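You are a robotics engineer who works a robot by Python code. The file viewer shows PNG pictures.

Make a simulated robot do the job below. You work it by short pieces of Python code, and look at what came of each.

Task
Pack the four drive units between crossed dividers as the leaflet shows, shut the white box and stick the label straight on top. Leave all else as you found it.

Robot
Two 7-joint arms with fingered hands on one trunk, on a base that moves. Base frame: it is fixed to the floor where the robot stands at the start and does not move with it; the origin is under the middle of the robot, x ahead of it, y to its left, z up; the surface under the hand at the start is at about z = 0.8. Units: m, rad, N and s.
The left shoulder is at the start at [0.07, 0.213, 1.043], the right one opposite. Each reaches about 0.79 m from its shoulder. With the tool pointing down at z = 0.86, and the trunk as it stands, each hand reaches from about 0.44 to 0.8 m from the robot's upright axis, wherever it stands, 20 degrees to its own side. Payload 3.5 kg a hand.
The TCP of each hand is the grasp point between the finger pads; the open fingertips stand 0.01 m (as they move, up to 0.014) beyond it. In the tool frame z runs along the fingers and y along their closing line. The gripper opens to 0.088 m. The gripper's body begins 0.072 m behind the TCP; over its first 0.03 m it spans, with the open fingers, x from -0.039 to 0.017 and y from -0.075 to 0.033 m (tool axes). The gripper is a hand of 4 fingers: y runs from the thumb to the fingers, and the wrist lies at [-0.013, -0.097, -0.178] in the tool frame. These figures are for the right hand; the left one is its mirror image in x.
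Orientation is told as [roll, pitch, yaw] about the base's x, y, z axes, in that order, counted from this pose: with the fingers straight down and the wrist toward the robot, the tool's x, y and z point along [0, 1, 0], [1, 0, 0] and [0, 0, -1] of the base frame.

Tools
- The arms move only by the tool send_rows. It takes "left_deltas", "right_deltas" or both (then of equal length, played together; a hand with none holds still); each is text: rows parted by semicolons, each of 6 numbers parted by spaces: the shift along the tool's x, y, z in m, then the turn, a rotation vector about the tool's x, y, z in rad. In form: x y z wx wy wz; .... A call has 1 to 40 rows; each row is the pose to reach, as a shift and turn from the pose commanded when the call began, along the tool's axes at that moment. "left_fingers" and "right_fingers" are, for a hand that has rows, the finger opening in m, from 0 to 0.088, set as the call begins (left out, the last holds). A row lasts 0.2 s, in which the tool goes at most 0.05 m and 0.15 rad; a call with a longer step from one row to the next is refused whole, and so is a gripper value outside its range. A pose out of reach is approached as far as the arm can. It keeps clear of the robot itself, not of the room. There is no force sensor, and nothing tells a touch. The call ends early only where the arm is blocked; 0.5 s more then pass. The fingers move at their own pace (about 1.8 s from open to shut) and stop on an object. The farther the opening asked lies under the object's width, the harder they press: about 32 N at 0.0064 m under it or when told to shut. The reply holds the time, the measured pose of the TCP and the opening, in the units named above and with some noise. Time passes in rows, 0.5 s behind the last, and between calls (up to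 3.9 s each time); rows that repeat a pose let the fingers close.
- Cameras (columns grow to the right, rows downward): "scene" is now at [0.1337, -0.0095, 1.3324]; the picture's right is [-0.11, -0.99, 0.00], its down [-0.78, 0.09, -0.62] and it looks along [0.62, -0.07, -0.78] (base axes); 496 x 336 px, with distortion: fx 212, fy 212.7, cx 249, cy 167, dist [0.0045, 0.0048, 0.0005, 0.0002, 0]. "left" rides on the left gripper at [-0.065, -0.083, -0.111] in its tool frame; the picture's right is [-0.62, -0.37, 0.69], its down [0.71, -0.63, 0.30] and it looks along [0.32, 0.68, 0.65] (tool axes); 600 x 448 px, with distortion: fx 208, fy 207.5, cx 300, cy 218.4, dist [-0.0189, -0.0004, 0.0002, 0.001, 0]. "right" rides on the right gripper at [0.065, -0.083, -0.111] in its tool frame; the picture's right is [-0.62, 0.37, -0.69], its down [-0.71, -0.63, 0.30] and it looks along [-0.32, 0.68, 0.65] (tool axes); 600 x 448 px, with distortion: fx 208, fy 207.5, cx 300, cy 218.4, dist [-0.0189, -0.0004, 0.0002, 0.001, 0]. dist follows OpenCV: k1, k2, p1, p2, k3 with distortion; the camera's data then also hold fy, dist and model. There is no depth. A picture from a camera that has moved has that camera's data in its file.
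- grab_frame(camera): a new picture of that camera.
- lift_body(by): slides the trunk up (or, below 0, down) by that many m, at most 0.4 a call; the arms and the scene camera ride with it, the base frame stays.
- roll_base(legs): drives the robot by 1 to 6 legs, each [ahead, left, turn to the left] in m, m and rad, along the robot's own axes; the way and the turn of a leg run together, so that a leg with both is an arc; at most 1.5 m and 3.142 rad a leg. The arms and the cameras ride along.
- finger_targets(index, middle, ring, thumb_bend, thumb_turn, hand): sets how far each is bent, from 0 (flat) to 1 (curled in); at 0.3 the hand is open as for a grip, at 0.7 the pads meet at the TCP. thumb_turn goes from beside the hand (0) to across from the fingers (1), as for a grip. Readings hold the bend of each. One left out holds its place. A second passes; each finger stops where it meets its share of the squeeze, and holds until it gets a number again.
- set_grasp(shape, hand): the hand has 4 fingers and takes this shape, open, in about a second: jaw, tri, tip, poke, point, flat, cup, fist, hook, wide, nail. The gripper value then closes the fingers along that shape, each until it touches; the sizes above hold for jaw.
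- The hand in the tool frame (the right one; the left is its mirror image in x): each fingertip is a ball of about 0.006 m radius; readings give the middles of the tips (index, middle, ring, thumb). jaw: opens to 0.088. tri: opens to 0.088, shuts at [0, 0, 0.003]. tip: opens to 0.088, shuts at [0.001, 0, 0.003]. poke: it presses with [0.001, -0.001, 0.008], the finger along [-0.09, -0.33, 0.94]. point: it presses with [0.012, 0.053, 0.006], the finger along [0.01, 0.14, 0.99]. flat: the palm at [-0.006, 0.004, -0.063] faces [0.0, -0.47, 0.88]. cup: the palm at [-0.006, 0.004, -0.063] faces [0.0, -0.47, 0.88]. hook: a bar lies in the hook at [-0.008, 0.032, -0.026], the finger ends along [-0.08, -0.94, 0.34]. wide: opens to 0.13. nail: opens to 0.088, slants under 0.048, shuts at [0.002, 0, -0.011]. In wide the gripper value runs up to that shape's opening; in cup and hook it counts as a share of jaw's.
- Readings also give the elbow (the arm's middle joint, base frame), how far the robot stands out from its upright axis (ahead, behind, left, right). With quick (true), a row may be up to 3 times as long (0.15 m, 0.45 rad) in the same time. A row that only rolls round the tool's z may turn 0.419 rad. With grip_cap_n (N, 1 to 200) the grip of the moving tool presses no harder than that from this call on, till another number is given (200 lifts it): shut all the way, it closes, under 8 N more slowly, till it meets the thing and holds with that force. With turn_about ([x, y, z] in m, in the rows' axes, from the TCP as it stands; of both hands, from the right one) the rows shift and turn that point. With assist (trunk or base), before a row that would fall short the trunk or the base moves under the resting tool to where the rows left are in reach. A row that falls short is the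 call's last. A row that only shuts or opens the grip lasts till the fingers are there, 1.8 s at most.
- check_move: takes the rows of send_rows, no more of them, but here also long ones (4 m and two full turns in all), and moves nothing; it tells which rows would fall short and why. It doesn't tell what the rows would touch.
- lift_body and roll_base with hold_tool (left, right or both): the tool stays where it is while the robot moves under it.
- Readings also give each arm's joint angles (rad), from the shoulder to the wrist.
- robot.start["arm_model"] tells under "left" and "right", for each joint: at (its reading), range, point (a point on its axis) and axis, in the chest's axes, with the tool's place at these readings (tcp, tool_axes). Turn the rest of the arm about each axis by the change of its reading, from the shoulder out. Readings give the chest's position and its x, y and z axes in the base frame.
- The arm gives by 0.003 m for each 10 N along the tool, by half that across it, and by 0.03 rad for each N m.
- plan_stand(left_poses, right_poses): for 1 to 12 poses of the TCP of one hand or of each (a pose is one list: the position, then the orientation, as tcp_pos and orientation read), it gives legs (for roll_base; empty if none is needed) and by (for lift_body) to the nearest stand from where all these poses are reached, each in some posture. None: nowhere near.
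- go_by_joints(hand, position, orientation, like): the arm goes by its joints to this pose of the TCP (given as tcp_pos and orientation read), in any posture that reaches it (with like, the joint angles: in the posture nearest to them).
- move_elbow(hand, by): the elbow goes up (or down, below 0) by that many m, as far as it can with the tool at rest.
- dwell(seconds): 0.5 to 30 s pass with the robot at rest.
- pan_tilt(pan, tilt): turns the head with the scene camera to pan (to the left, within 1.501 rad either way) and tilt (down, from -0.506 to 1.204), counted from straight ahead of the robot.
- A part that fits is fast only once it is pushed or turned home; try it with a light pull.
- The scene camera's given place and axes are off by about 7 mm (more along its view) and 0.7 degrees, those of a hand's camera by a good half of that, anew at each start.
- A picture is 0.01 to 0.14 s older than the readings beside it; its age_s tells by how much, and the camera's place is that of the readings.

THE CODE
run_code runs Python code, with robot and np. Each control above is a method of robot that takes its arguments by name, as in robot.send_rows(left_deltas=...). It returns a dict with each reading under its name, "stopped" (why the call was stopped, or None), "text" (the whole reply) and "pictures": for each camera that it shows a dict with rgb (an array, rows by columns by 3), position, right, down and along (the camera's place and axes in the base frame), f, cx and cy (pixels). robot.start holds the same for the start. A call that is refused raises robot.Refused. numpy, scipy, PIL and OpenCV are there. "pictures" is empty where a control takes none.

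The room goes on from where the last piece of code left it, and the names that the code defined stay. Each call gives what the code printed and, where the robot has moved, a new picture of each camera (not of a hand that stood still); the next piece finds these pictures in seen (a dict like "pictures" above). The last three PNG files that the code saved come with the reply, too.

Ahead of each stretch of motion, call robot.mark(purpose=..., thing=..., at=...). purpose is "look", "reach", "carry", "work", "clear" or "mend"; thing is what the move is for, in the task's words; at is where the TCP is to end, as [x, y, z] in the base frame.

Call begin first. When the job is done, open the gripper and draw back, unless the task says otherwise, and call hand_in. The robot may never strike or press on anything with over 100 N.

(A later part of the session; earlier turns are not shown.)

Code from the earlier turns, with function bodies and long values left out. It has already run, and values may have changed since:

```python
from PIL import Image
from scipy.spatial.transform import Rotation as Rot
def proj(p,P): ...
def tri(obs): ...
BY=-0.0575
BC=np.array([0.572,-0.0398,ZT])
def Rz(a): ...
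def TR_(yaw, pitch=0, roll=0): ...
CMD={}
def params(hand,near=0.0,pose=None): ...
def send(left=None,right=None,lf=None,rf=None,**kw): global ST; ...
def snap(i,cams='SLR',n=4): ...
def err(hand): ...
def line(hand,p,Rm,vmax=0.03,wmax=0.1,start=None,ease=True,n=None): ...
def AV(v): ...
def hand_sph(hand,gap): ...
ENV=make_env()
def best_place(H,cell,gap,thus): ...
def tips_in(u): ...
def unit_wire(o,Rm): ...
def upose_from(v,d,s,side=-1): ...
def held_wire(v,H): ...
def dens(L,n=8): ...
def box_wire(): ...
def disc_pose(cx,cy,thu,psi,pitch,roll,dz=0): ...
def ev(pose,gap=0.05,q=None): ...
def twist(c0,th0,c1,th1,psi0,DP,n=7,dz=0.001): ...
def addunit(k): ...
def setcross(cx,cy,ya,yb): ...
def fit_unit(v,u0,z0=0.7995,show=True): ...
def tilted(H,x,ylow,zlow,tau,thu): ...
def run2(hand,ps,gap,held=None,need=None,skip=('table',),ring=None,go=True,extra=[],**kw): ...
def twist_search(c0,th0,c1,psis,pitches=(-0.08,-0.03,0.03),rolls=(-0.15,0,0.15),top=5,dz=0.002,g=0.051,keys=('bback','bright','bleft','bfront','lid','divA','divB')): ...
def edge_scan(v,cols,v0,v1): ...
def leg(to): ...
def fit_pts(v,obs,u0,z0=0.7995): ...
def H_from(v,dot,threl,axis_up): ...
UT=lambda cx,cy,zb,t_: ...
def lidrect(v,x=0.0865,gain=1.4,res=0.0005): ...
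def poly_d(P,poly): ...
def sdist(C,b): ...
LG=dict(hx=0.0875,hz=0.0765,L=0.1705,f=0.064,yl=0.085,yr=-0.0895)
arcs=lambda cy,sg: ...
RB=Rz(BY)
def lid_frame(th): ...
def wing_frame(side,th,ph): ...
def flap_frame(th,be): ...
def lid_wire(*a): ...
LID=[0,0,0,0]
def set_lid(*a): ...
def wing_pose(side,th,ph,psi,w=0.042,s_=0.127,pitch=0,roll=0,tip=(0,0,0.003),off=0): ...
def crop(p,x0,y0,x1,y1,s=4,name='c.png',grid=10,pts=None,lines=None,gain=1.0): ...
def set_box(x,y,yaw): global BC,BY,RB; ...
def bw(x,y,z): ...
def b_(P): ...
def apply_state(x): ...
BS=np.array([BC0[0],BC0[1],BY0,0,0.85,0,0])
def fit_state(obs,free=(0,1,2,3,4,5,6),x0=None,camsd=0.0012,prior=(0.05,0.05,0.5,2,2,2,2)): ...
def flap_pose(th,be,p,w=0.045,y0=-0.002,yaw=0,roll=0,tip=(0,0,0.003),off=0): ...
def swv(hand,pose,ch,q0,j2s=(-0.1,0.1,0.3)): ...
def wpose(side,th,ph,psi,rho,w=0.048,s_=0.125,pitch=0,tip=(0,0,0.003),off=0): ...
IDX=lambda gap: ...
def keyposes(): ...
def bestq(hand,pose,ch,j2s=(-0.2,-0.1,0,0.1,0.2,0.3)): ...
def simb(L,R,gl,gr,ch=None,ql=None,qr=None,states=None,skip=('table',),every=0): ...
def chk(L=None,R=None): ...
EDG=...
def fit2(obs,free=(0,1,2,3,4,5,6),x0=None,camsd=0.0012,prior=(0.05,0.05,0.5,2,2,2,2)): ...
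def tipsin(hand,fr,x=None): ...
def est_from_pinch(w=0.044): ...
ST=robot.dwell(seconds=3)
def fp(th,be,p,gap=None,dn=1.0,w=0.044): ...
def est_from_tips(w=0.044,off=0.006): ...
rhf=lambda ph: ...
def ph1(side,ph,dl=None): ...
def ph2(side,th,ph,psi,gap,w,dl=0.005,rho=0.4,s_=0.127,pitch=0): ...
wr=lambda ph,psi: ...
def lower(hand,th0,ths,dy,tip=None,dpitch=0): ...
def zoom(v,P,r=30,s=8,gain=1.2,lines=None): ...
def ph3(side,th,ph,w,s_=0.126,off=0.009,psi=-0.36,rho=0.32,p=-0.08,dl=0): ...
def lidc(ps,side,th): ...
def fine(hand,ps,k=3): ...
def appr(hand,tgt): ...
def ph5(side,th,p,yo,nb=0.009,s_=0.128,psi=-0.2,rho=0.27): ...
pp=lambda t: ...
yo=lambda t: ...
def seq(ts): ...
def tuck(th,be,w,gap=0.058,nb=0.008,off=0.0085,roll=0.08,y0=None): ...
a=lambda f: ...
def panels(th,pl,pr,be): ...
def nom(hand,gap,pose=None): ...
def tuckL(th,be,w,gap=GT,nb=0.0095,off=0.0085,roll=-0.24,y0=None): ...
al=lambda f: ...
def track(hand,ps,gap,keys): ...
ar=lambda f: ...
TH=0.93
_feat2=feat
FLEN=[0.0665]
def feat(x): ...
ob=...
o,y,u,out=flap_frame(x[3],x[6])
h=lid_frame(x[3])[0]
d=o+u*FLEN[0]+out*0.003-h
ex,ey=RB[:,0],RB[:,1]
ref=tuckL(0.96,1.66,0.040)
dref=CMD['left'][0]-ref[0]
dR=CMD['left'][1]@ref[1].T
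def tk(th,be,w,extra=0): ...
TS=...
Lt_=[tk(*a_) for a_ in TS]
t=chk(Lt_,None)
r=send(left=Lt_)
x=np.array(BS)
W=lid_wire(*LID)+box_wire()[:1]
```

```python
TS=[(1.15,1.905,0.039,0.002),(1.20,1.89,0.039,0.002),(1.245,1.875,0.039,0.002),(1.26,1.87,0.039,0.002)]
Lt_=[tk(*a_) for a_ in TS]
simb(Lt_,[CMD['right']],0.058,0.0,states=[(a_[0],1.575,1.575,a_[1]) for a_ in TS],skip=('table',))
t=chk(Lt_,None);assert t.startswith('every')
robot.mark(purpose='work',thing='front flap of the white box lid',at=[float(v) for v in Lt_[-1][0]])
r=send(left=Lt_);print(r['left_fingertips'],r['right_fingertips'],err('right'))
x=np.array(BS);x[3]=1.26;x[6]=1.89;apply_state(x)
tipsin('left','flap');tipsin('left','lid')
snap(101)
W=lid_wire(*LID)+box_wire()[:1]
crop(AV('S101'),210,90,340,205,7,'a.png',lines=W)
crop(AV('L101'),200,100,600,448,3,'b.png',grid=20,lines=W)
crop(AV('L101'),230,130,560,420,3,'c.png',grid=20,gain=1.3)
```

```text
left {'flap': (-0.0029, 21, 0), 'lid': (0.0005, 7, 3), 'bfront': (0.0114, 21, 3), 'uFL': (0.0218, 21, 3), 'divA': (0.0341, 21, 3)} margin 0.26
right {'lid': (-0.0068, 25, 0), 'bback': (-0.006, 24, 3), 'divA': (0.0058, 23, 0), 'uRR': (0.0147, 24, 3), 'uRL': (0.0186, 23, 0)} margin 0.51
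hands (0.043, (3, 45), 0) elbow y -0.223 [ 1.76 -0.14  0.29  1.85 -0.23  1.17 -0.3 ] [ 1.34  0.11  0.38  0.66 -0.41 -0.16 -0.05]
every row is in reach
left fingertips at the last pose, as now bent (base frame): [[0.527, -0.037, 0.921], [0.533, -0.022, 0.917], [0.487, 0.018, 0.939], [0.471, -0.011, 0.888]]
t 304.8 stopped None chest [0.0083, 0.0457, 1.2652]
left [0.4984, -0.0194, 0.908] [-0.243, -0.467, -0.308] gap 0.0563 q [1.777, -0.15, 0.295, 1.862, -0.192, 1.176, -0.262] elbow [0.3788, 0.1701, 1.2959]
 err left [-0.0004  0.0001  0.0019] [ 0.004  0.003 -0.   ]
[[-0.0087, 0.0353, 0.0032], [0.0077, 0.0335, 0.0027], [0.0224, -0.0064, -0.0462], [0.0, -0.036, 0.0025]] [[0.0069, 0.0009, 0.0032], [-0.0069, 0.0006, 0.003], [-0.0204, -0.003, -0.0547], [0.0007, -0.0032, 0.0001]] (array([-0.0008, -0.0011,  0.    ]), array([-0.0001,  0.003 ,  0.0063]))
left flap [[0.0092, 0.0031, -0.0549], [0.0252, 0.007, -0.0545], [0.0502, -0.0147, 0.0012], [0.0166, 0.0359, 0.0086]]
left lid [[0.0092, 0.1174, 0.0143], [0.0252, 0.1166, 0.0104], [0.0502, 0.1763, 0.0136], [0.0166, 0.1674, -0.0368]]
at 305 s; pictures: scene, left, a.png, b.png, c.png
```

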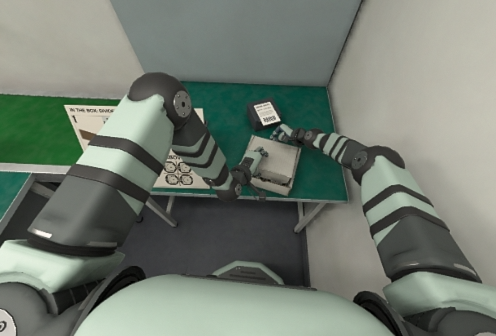

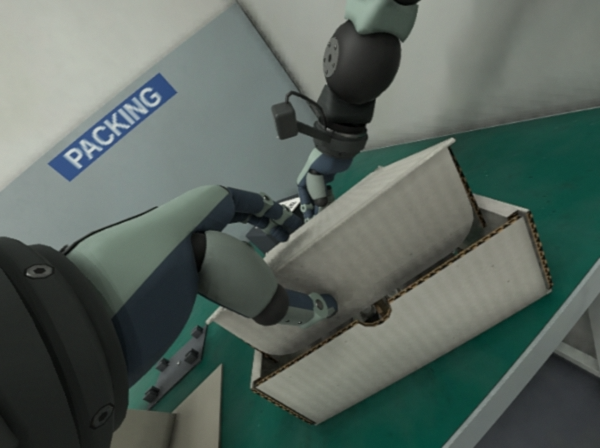

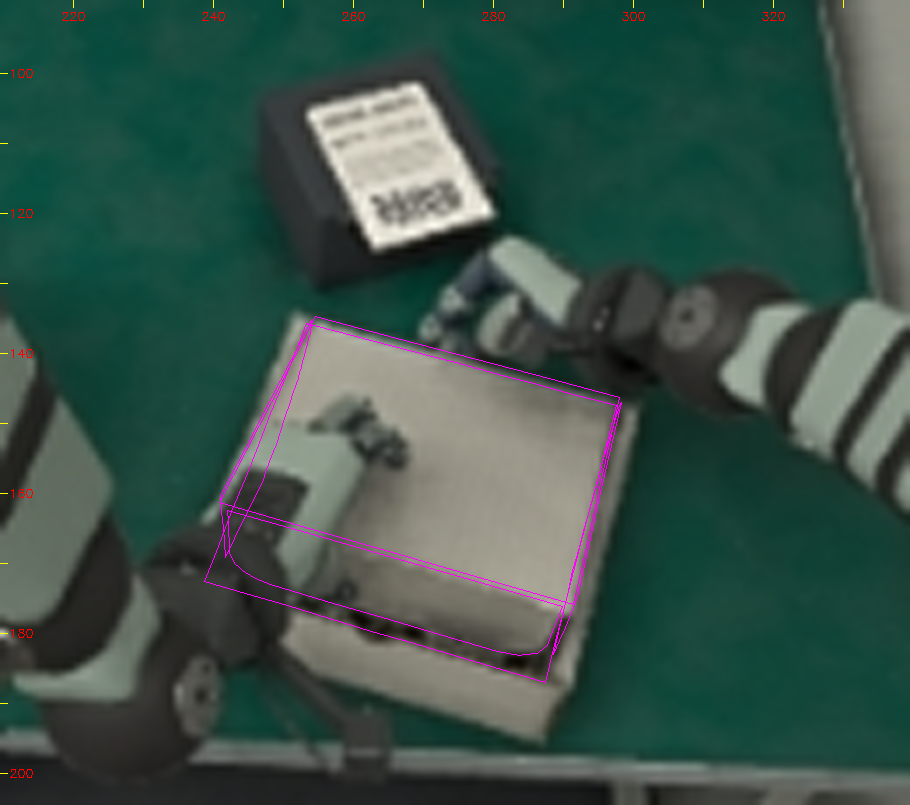

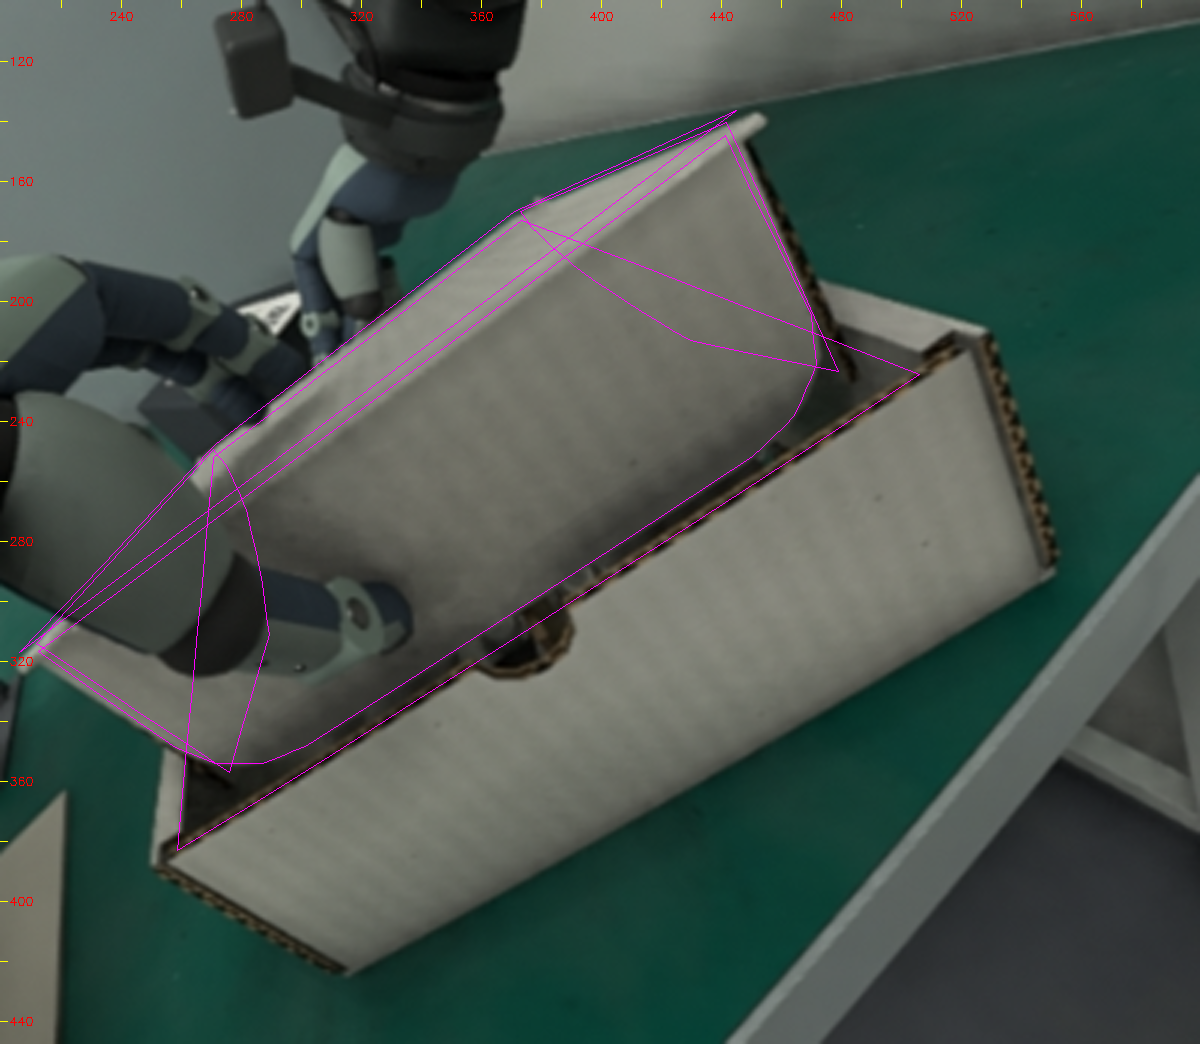

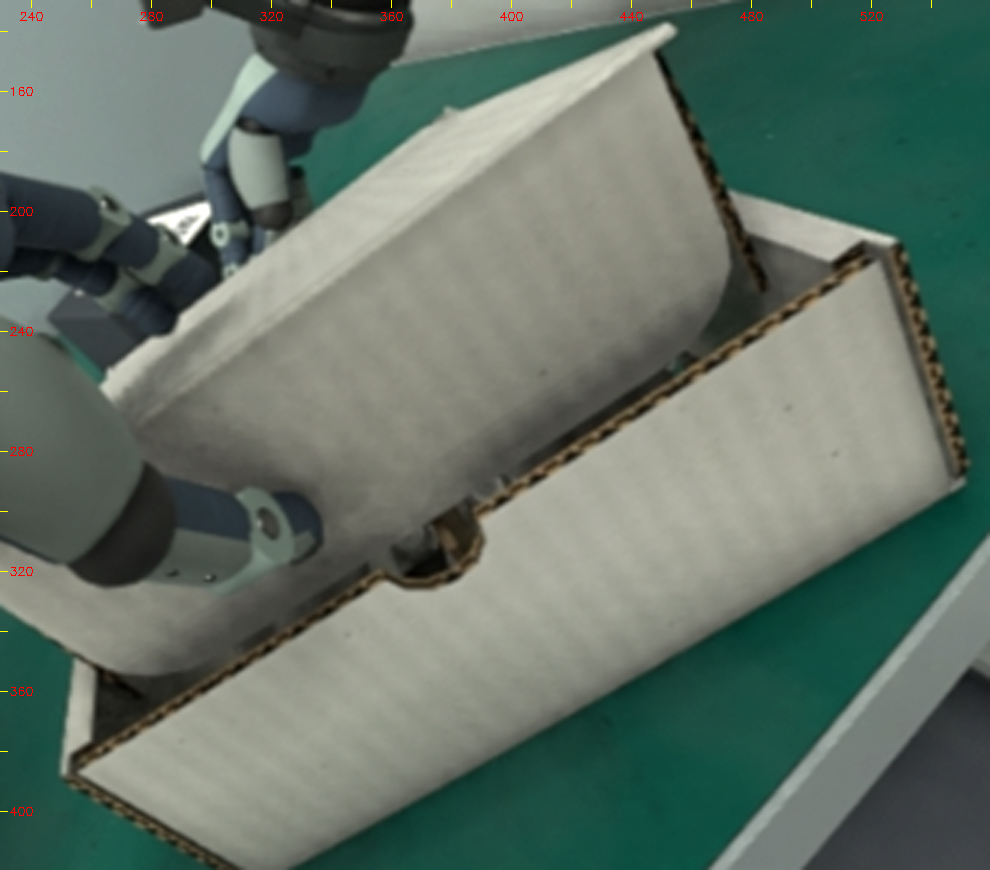

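```python
tm=np.array(ST['left_fingertips'][1]);p,Rm=CMD['left'];o,s,y,n=lid_frame(1.26);c=p+Rm@tm-o;a0=np.array([c@y,c@s,-c@n]);print(a0,params('left',near=[-0.3,-0.4,-0.2]))
l0=params('left',near=[-0.3,-0.4,-0.2])
def press(th,pit,rol,ds=0):
    o,s,y,n=lid_frame(th);Rm=TR_(l0[3],pit,rol);return o+y*a0[0]+s*(a0[1]+ds)-n*a0[2]-Rm@tm,Rm
PS=[(1.265,-0.40,-0.23,0.0005),(1.272,-0.30,-0.21,0.001),(1.285,-0.20,-0.19,0.002),(1.33,-0.13,-0.17,0.003),(1.40,-0.09,-0.15,0.003),(1.47,-0.07,-0.14,0.003),(1.53,-0.06,-0.13,0.003),(1.575,-0.06,-0.13,0.003),(1.595,-0.06,-0.13,0.003)]
Lt_=[press(*a_) for a_ in PS]
def bwall(th):
    return min(1.89,np.pi-th-np.arcsin((0.0875+0.0825-0.1705*np.sin(th))/0.066))
print([round(bwall(a_[0]),2) for a_ in PS])
for a_,ps in zip(PS,Lt_):
    set_lid(a_[0],1.575,1.575,bwall(a_[0]));C,rad=hand_sph('left',0.058);C=ps[0]+C@ps[1].T
    print(a_[0],{k:round(float((sdist(C[14:],ENV[k])-rad[14:]).min()),4) for k in('flap','lid','bfront')},end=' ')
print();set_lid(*BS[3:7])
simb(Lt_,[CMD['right']],0.058,0.0,states=[(min(a_[0],1.571),1.575,1.575,bwall(a_[0])) for a_ in PS])
t=chk(Lt_,None);assert t.startswith('every')
robot.mark(purpose='work',thing='lid of the white box',at=[float(v) for v in Lt_[-1][0]])
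r=send(left=Lt_);print(r['left_fingertips'],r['right_fingertips'],err('right'))
x=np.array(BS);x[3]=1.571;x[6]=1.6;apply_state(x)
tipsin('left','lid')
snap(102)
W=lid_wire(*LID)[:1]+box_wire()[:1]
crop(AV('S102'),210,90,340,205,7,'a.png',lines=W)
crop(AV('L102'),200,100,600,448,3,'b.png',grid=20,gain=1.2)
crop(AV('R102'),0,50,500,448,2,'c.png',grid=20)
```

```text
[0.0253 0.1156 0.0089] [ 0.4988 -0.0195  0.9061 -0.3063 -0.4707 -0.2462]
[np.float64(1.76), np.float64(1.76), np.float64(1.76), np.float64(1.74), np.float64(1.71), np.float64(1.67), np.float64(1.62), np.float64(1.57), np.float64(1.55)]
1.265 {'flap': -0.0038, 'lid': 0.015, 'bfront': 0.015} 1.272 {'flap': -0.0004, 'lid': 0.0136, 'bfront': 0.0208} 1.285 {'flap': 0.0029, 'lid': 0.0129, 'bfront': 0.0262} 1.33 {'flap': 0.0053, 'lid': 0.0113, 'bfront': 0.0264} 1.4 {'flap': 0.006, 'lid': 0.0097, 'bfront': 0.0217} 1.47 {'flap': 0.0063, 'lid': 0.0093, 'bfront': 0.0159} 1.53 {'flap': 0.0073, 'lid': 0.0098, 'bfront': 0.011} 1.575 {'flap': 0.0086, 'lid': 0.0104, 'bfront': 0.0075} 1.595 {'flap': 0.0092, 'lid': 0.0108, 'bfront': 0.0064} 
left {'flap': (-0.0038, 21, 0), 'lid': (-0.0033, 7, 8), 'bfront': (0.0064, 21, 8), 'uFL': (0.0078, 7, 8), 'divA': (0.0255, 0, 8)} margin 0.33
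right {'lid': (-0.0068, 25, 0), 'bback': (-0.006, 24, 8), 'divA': (0.0058, 23, 0), 'uRR': (0.0147, 24, 8), 'uRL': (0.0186, 23, 0)} margin 0.51
hands (0.05, (3, 45), 2) elbow y -0.224 [ 1.78 -0.03  0.61  1.76  0.41  0.64 -0.07] [ 1.34  0.11  0.38  0.66 -0.41 -0.16 -0.05]
every row is in reach
left fingertips at the last pose, as now bent (base frame): [[0.518, -0.034, 0.881], [0.522, -0.019, 0.879], [0.487, 0.014, 0.924], [0.453, -0.005, 0.877]]
t 307.1 stopped None chest [0.0095, 0.0479, 1.2685]
left [0.4866, -0.014, 0.8818] [-0.129, -0.063, -0.308] gap 0.0538 q [1.754, 0.005, 0.654, 1.763, 0.436, 0.665, -0.122] elbow [0.386, 0.2029, 1.2998]
 err left [0.0004 0.0017 0.0006] [ 0.    -0.003 -0.002]
[[-0.0068, 0.0333, 0.0035], [0.0068, 0.0338, 0.0032], [0.0211, -0.0057, -0.0471], [-0.0001, -0.0343, 0.0014]] [[0.0069, 0.0009, 0.0032], [-0.0069, 0.0006, 0.003], [-0.0204, -0.003, -0.0547], [0.0007, -0.0032, 0.0001]] (array([-0.0007, -0.001 , -0.0003]), array([-0.    ,  0.001 ,  0.0063]))
left lid [[0.0125, 0.1189, 0.0078], [0.0261, 0.1186, 0.0064], [0.0459, 0.1614, 0.0519], [0.0182, 0.1866, 0.0048]]
at 307 s; pictures: scene, left, a.png, b.png, c.png
```

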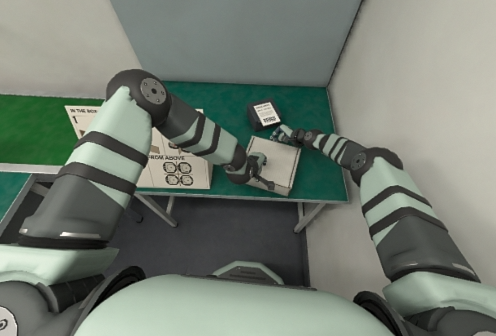

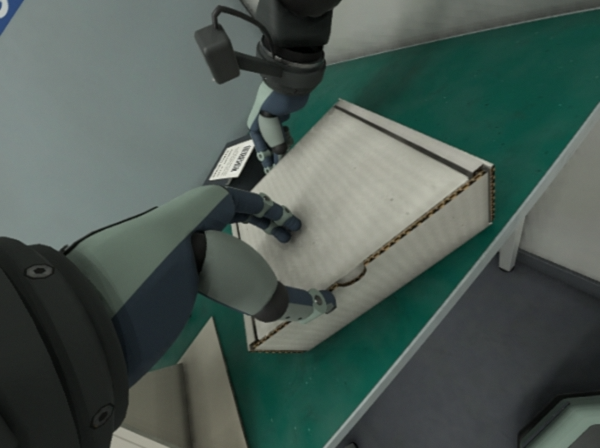

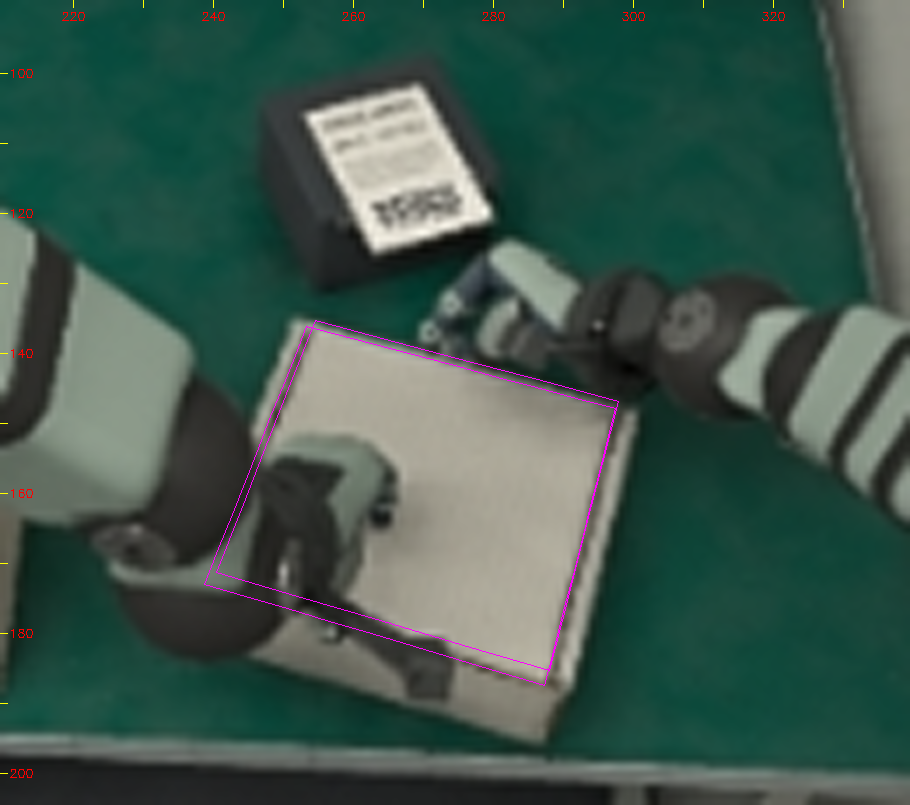

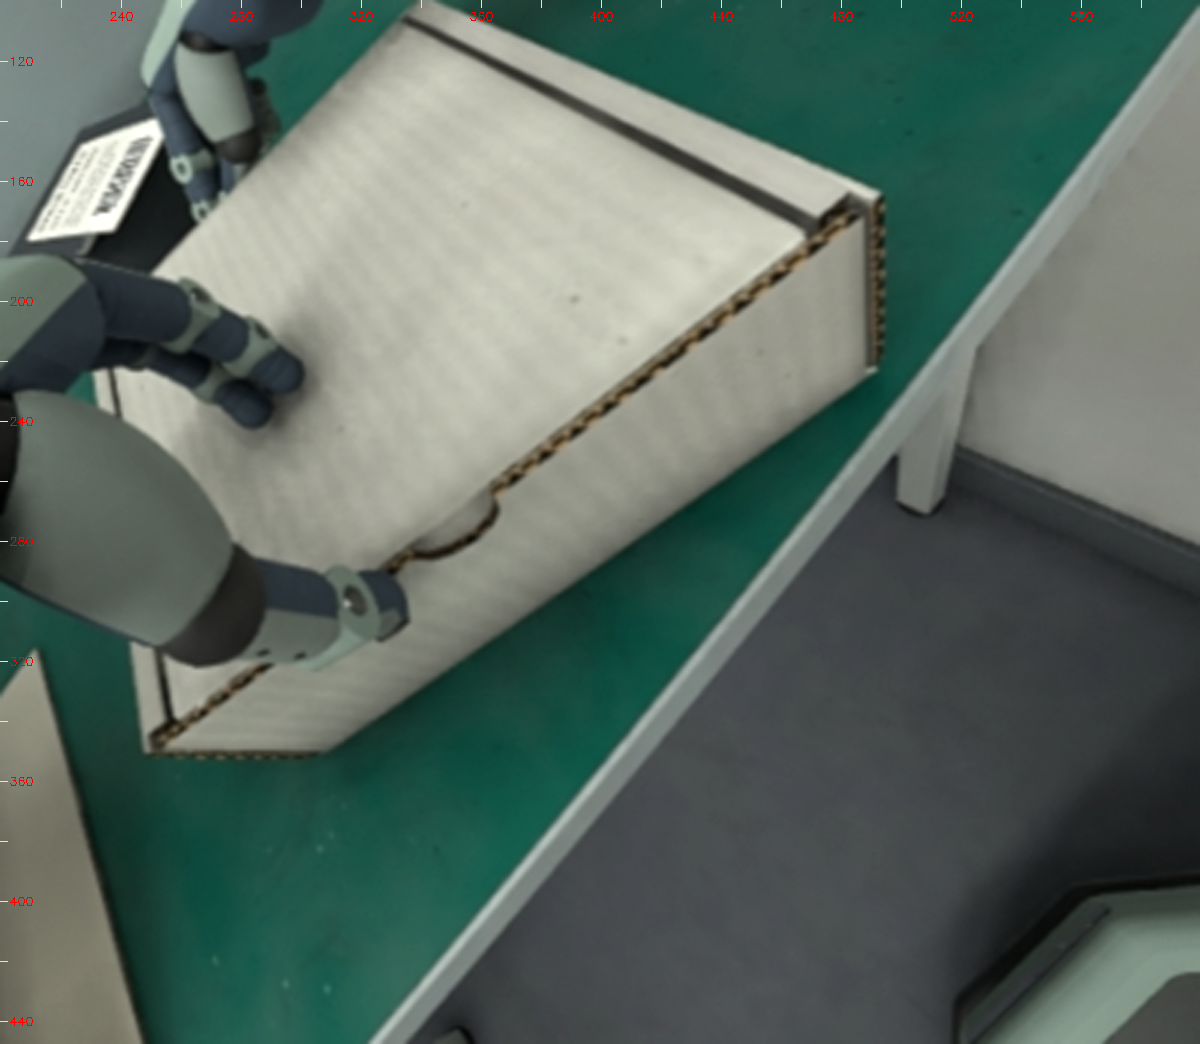

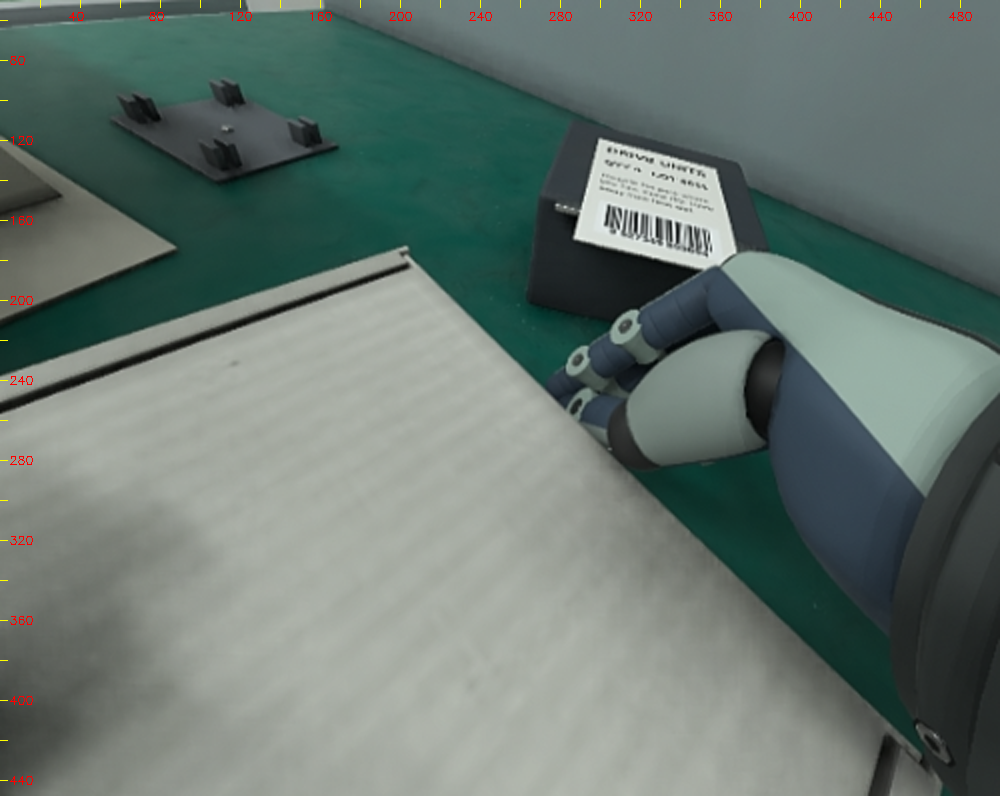

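```python
p,Rm=CMD['left']
robot.mark(purpose='work',thing='lid of the white box',at=[float(v) for v in p+[0,0,-0.003]])
r=send(left=[(p+[0,0,-0.002],Rm),(p+[0,0,-0.0035],Rm)]);print(r['left_fingertips']);tipsin('left','lid')
snap(103,'L')
robot.mark(purpose='clear',thing='lid of the white box',at=[float(v) for v in p+[0,0,0.02]])
r=send(left=line('left',p+[0,0,0.02],Rm,n=3));print(r['left_fingertips']);tipsin('left','lid')
snap(104)
crop(AV('L103'),200,80,540,380,3,'a.png',grid=20,gain=1.2)
crop(AV('L104'),200,80,540,380,3,'b.png',grid=20,gain=1.2)
crop(AV('R104'),0,50,500,448,2,'c.png',grid=20)
```

```text
t 307.8 stopped None chest [0.0092, 0.048, 1.2686]
left [0.4862, -0.016, 0.8799] [-0.13, -0.063, -0.308] gap 0.0572 q [1.745, 0.002, 0.651, 1.756, 0.431, 0.67, -0.124] elbow [0.385, 0.2051, 1.2961]
 err left [ 0.     -0.0003  0.0022] [-0.001 -0.003 -0.002]
[[-0.0074, 0.0337, 0.0043], [0.0077, 0.0349, 0.0027], [0.0211, -0.0057, -0.0471], [0.0, -0.035, 0.0021]]
left lid [[0.0098, 0.1182, 0.0052], [0.025, 0.1173, 0.005], [0.0439, 0.1612, 0.05], [0.0161, 0.187, 0.0022]]
t 308.6 stopped None chest [0.0098, 0.0479, 1.2685]
left [0.4865, -0.0142, 0.9007] [-0.131, -0.06, -0.308] gap 0.0576 q [1.805, 0.019, 0.679, 1.806, 0.469, 0.649, -0.094] elbow [0.389, 0.2079, 1.3134]
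 err left [ 0.0003  0.0015 -0.0005] [-0.001  0.    -0.002]
[[-0.0074, 0.0337, 0.0043], [0.0071, 0.0346, 0.0041], [0.0211, -0.0057, -0.0471], [0.0, -0.035, 0.0021]]
left lid [[0.0116, 0.1185, 0.026], [0.026, 0.1178, 0.0243], [0.0458, 0.1613, 0.0708], [0.0179, 0.1873, 0.0231]]
at 309 s; pictures: scene, left, a.png, b.png, c.png
```

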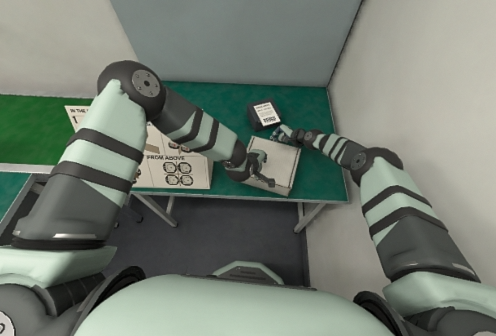

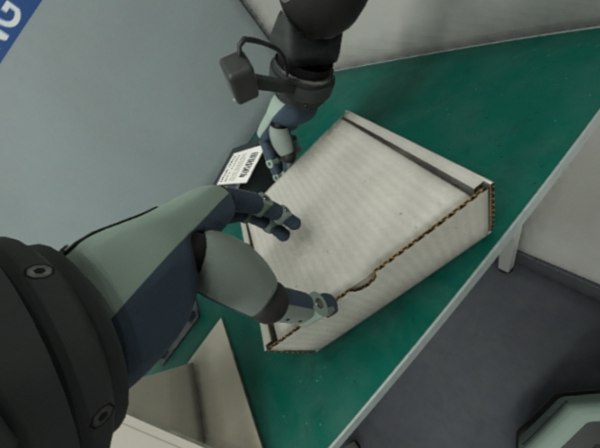

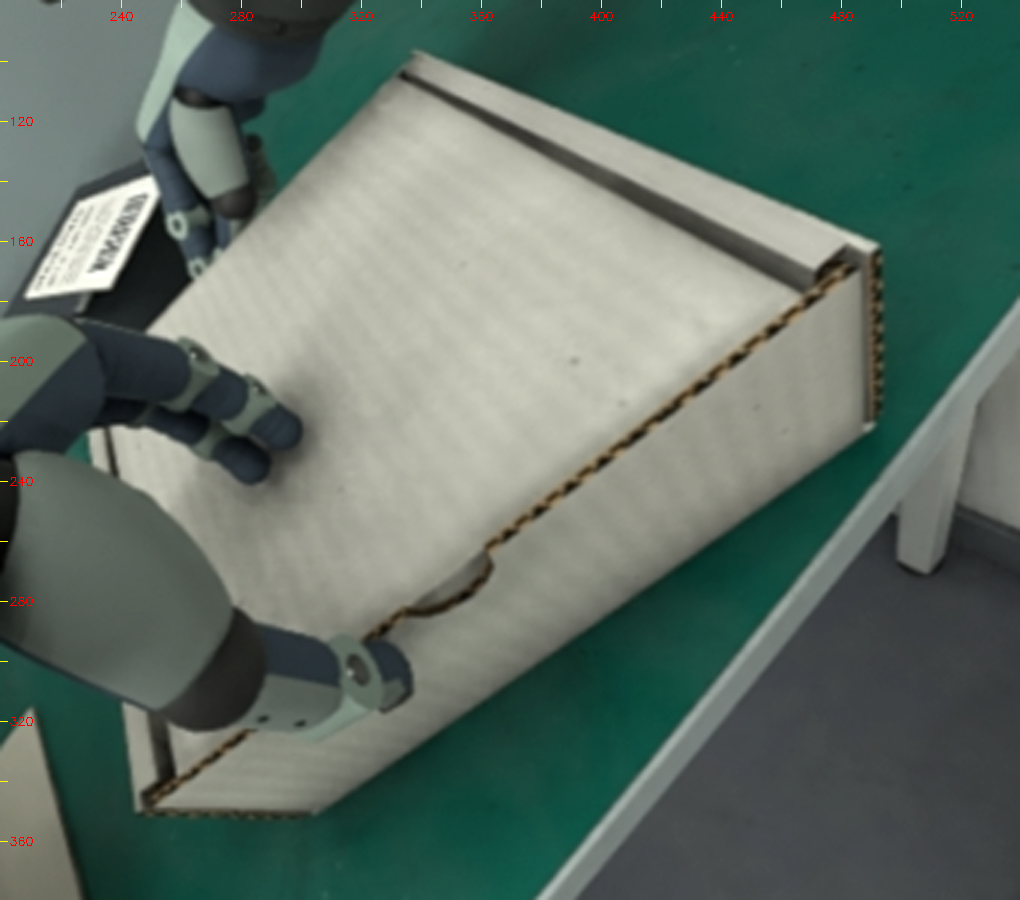

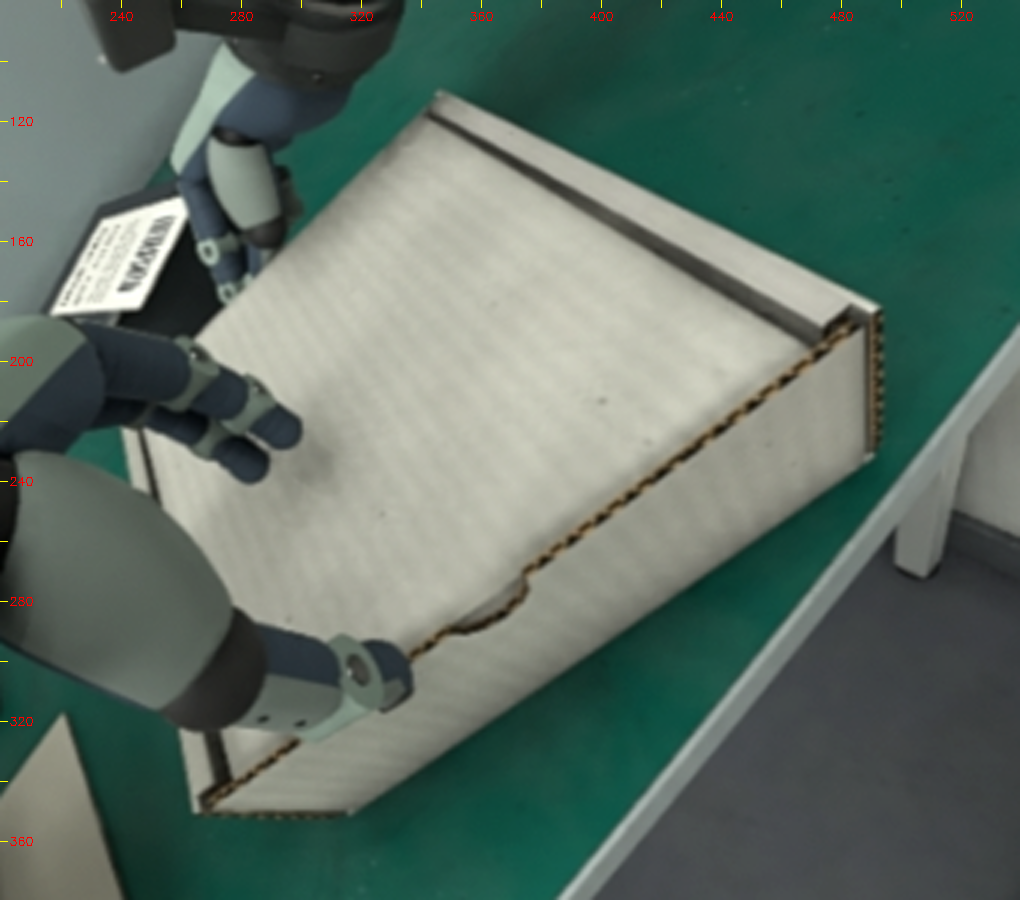

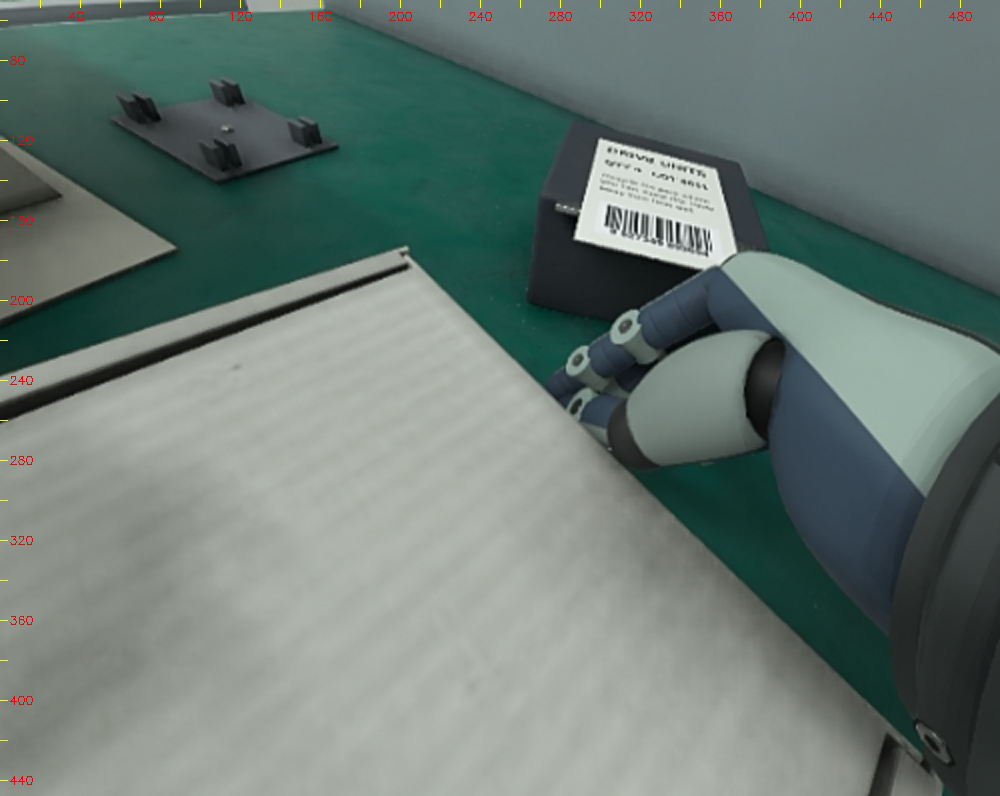

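```python
snap(105,n=10)
crop(AV('R105'),255,100,400,220,7,'a.png',gain=1.3)
crop(AV('L105'),200,130,280,200,10,'b.png',gain=1.3)
crop(AV('S105'),240,92,290,137,18,'c.png',gain=1.3,grid=5)
```

```text
at 309 s; pictures: a.png, b.png, c.png
```

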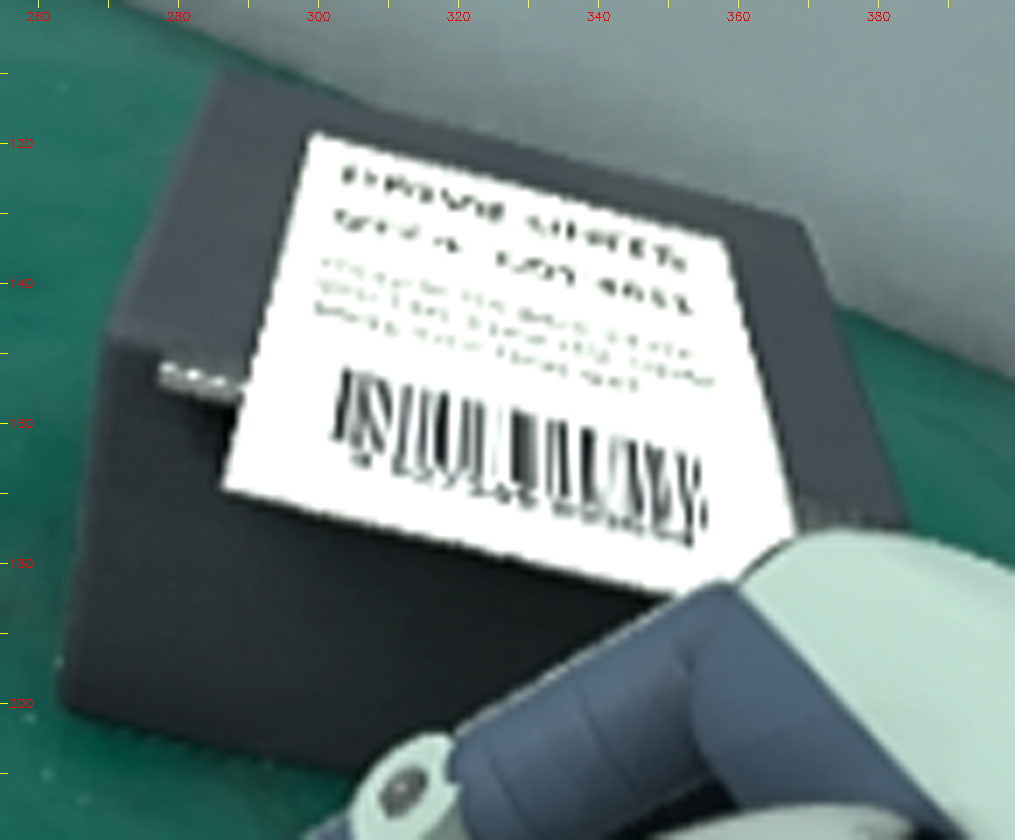

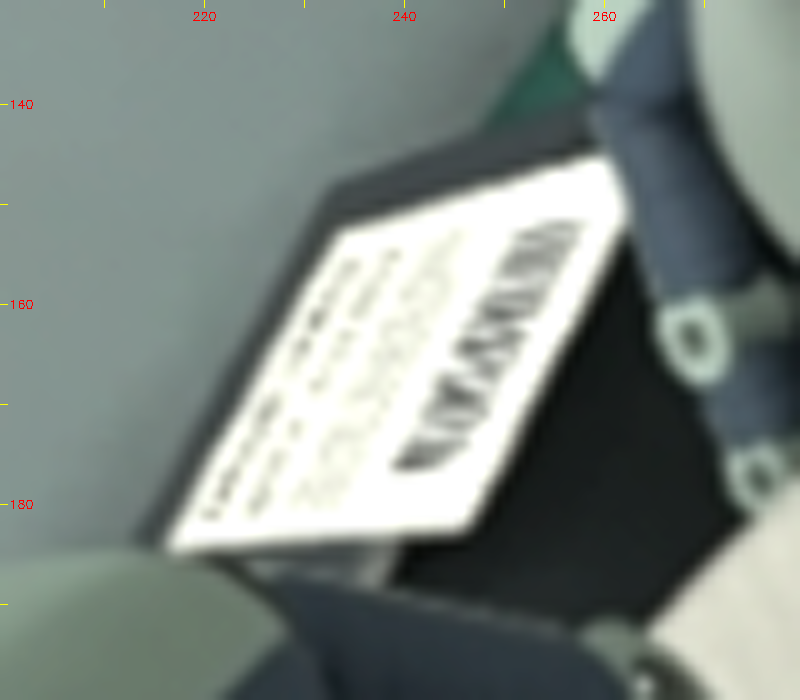

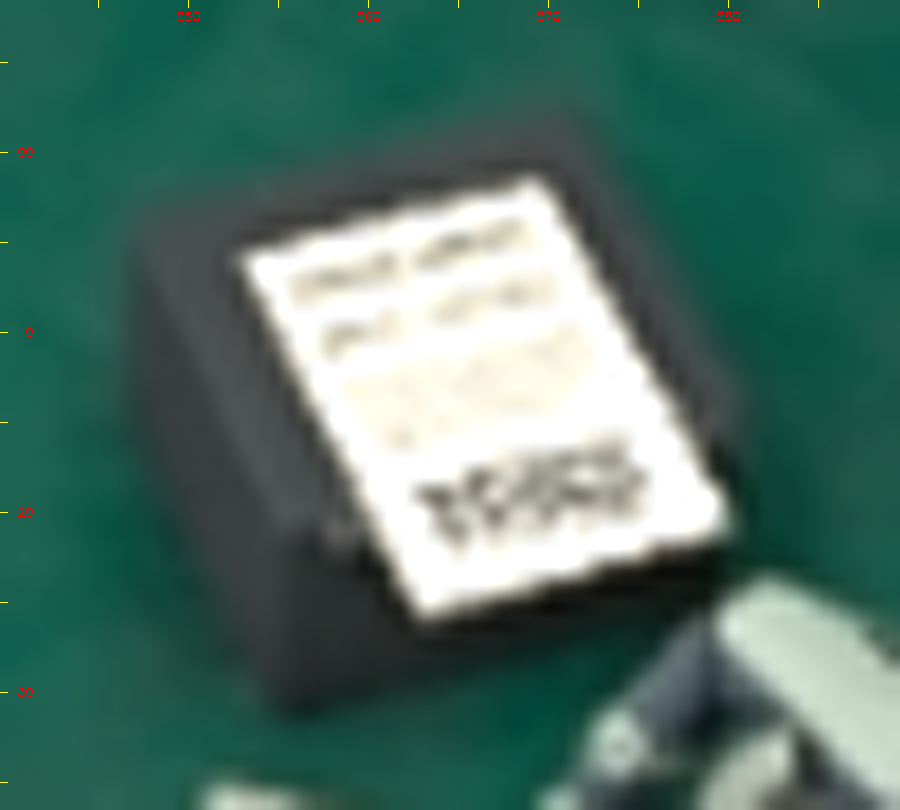

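```python
def z2(v,P,r=32,s=7,gain=1.1):
    cam=AV(v);u,w=proj(cam,P)[0];x0=int(np.clip(u-r,0,cam['rgb'].shape[1]-2*r));y0=int(np.clip(w-r,0,cam['rgb'].shape[0]-2*r))
    crop(cam,x0,y0,x0+2*r,y0+2*r,s,'z.png',gain=gain);return np.array(Image.open('z.png'))
P=np.array([0.77,-0.05,0.865])
im=np.vstack([np.hstack([z2('R94',P,40,6),z2('L94',P,40,6)]),np.hstack([z2('R96',P,40,6),z2('L95',P,40,6)])]);Image.fromarray(im).save('a.png')
crop(AV('R105'),255,100,400,220,7,'b.png',gain=0.9)
```

```text
at 309 s; pictures: z.png, a.png, b.png
```

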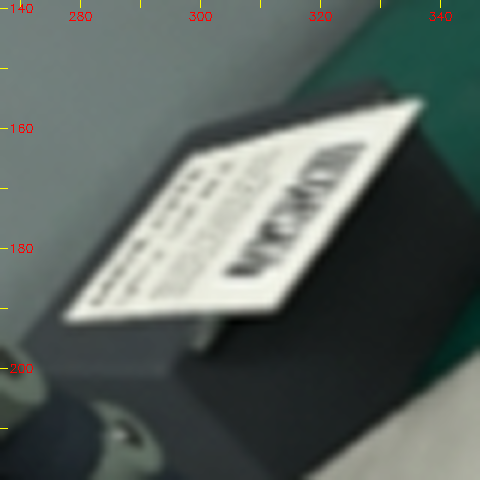

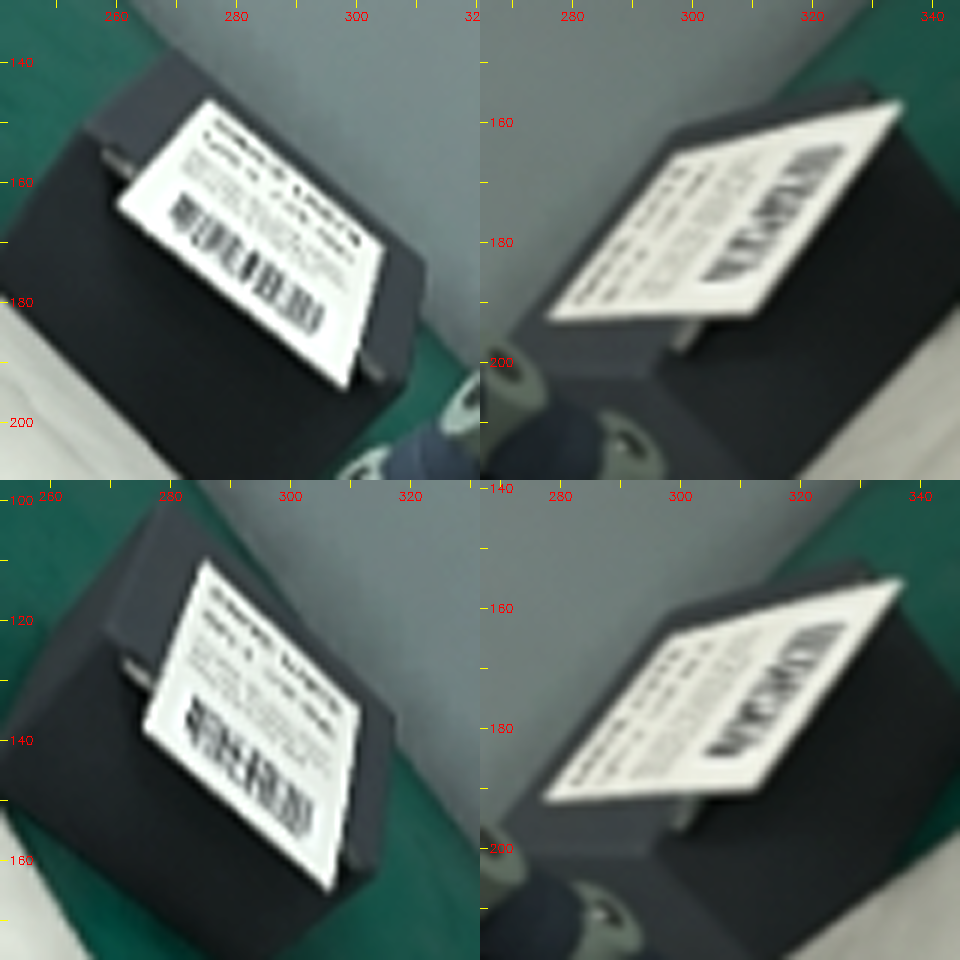

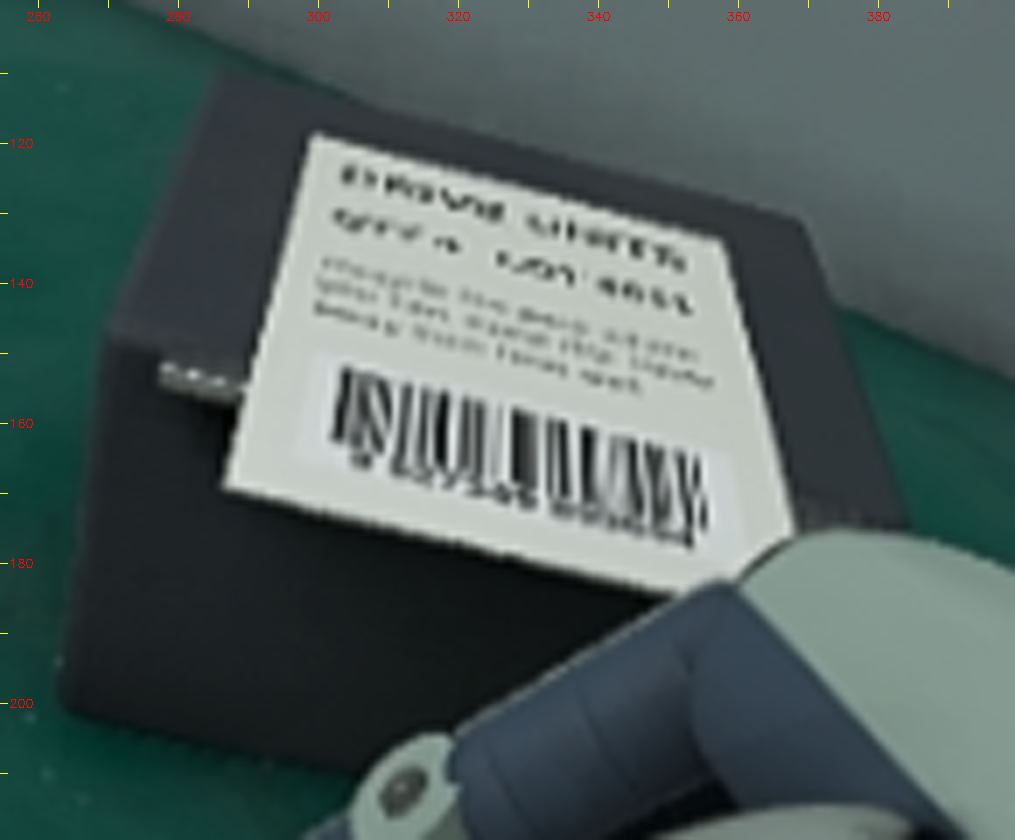

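```python
O={'TL':{'S105':(252.9,105.7),'R105':(299,118.3),'L105':(215.8,185),'R94':(275.3,146),'L94':(275.5,193),'R96':(286,109.8),'L95':(277,192)},
   'TR':{'S105':(269.5,101.4),'R105':(357.8,133.8),'L105':(233.6,152.6),'R94':(304.7,170.8),'L94':(296.8,165.5),'R96':(311.6,134.8),'L95':(298.5,164.5)},
   'BL':{'S105':(262.8,126.0),'R105':(286.2,169.2),'L105':(246.7,182.7),'R94':(260,163.3),'L94':(310.3,192.2),'R96':(275.3,138.2),'L95':(312.8,190.6)},
   'BR':{'S105':(280.4,121.0),'R94':(298.5,194.8),'L94':(335.3,156.6),'R96':(307,165.3),'L95':(337.5,155.2)},
   'dFL':{'S105':(255.2,120.8),'R105':(269.8,147.5),'R94':(254.3,151.5),'L94':(292.8,202.5),'R96':(269,121.7),'L95':(294.8,201.3)},
   'dFR':{'R94':(308.3,194.8),'L94':(328,153),'R96':(314.2,162.5),'L95':(330,151.8)},
   'dBL':{'S105':(247,103.3),'R105':(286,109.8),'R94':(269.7,138),'R96':(279,100)},
   'dBR':{'S105':(271,97),'R105':(368.8,131),'R94':(311.7,173.5),'R96':(317.7,136),'L94':(297,161.3)},
   'barL':{'S105':(258.3,121.5),'R105':(277.5,153),'R94':(258,155.3),'L94':(297.7,197.8),'R96':(272.5,127.3)},
   'footL':{'S105':(255.3,131.6),'R105':(263,200.8)}}
LB={}
for k,o in O.items():
    X,res=tri([(AV(v),*uv) for v,uv in o.items()]);LB[k]=X;print(k,X.round(4),res)
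ul=(LB['TL']-LB['BL']+LB['TR']-LB['BR'])/2;vl=(LB['TL']-LB['TR']+LB['BL']-LB['BR'])/2
print('len',np.linalg.norm(ul),'wid',np.linalg.norm(vl),'yaw',np.arctan2(ul[1],ul[0]),np.arctan2(-vl[0],vl[1]),'slope',ul[2]/np.linalg.norm(ul))
LY=0.5*(np.arctan2(ul[1],ul[0])+np.arctan2(-vl[0],vl[1]));L0=(LB['BL']+LB['BR'])/2
for k in LB: print(k,((LB[k]-L0)@Rz(LY)).round(4))
```

```text
TL [0.8126 0.0036 0.8752] [0.0007, 0.0003, 0.0016, 0.0006, 0.0016, 0.0011, 0.0006]
TR [ 0.8381 -0.0696  0.8754] [0.0011, 0.0008, 0.0031, 0.0004, 0.0021, 0.0015, 0.0008]
BL [ 0.7017 -0.0354  0.8735] [0.0007, 0.0002, 0.0017, 0.0011, 0.0016, 0.0008, 0.0009]
BR [ 0.7285 -0.1081  0.8732] [0.0018, 0.0003, 0.001, 0.0006, 0.001]
dFL [ 0.7303 -0.0045  0.8695] [0.0015, 0.0013, 0.0005, 0.0008, 0.0003, 0.0004]
dFR [ 0.7715 -0.1157  0.8696] [0.0004, 0.0011, 0.0021, 0.0015]
dBL [0.8282 0.0294 0.8723] [0.0017, 0.0011, 0.0005, 0.0025]
dBR [ 0.8691 -0.0794  0.8724] [0.0001, 0.0007, 0.0003, 0.001, 0.0005]
barL [ 0.7246 -0.0162  0.8714] [0.0023, 0.0013, 0.0004, 0.0008, 0.0009]
footL [ 0.7231 -0.0073  0.8079] [0.0015, 0.0015]
len 0.11682382626206188 wid 0.0775220455859972 yaw 0.3380397680311947 0.3443728051044271 slope 0.016792758552817935
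TL [0.117  0.0384 0.0018]
TR [ 0.1166 -0.0391  0.0021]
BL [-0.0005  0.0388  0.0002]
BR [ 0.0005 -0.0388 -0.0002]
dFL [ 0.0368  0.0583 -0.0038]
dFR [ 0.0384 -0.0602 -0.0038]
dBL [ 0.1405  0.0575 -0.0011]
dBR [ 0.1426 -0.0588 -0.0009]
barL [ 0.0275  0.0492 -0.002 ]
footL [ 0.0291  0.058  -0.0654]
at 309 s; pictures: none, as the robot has not moved
```

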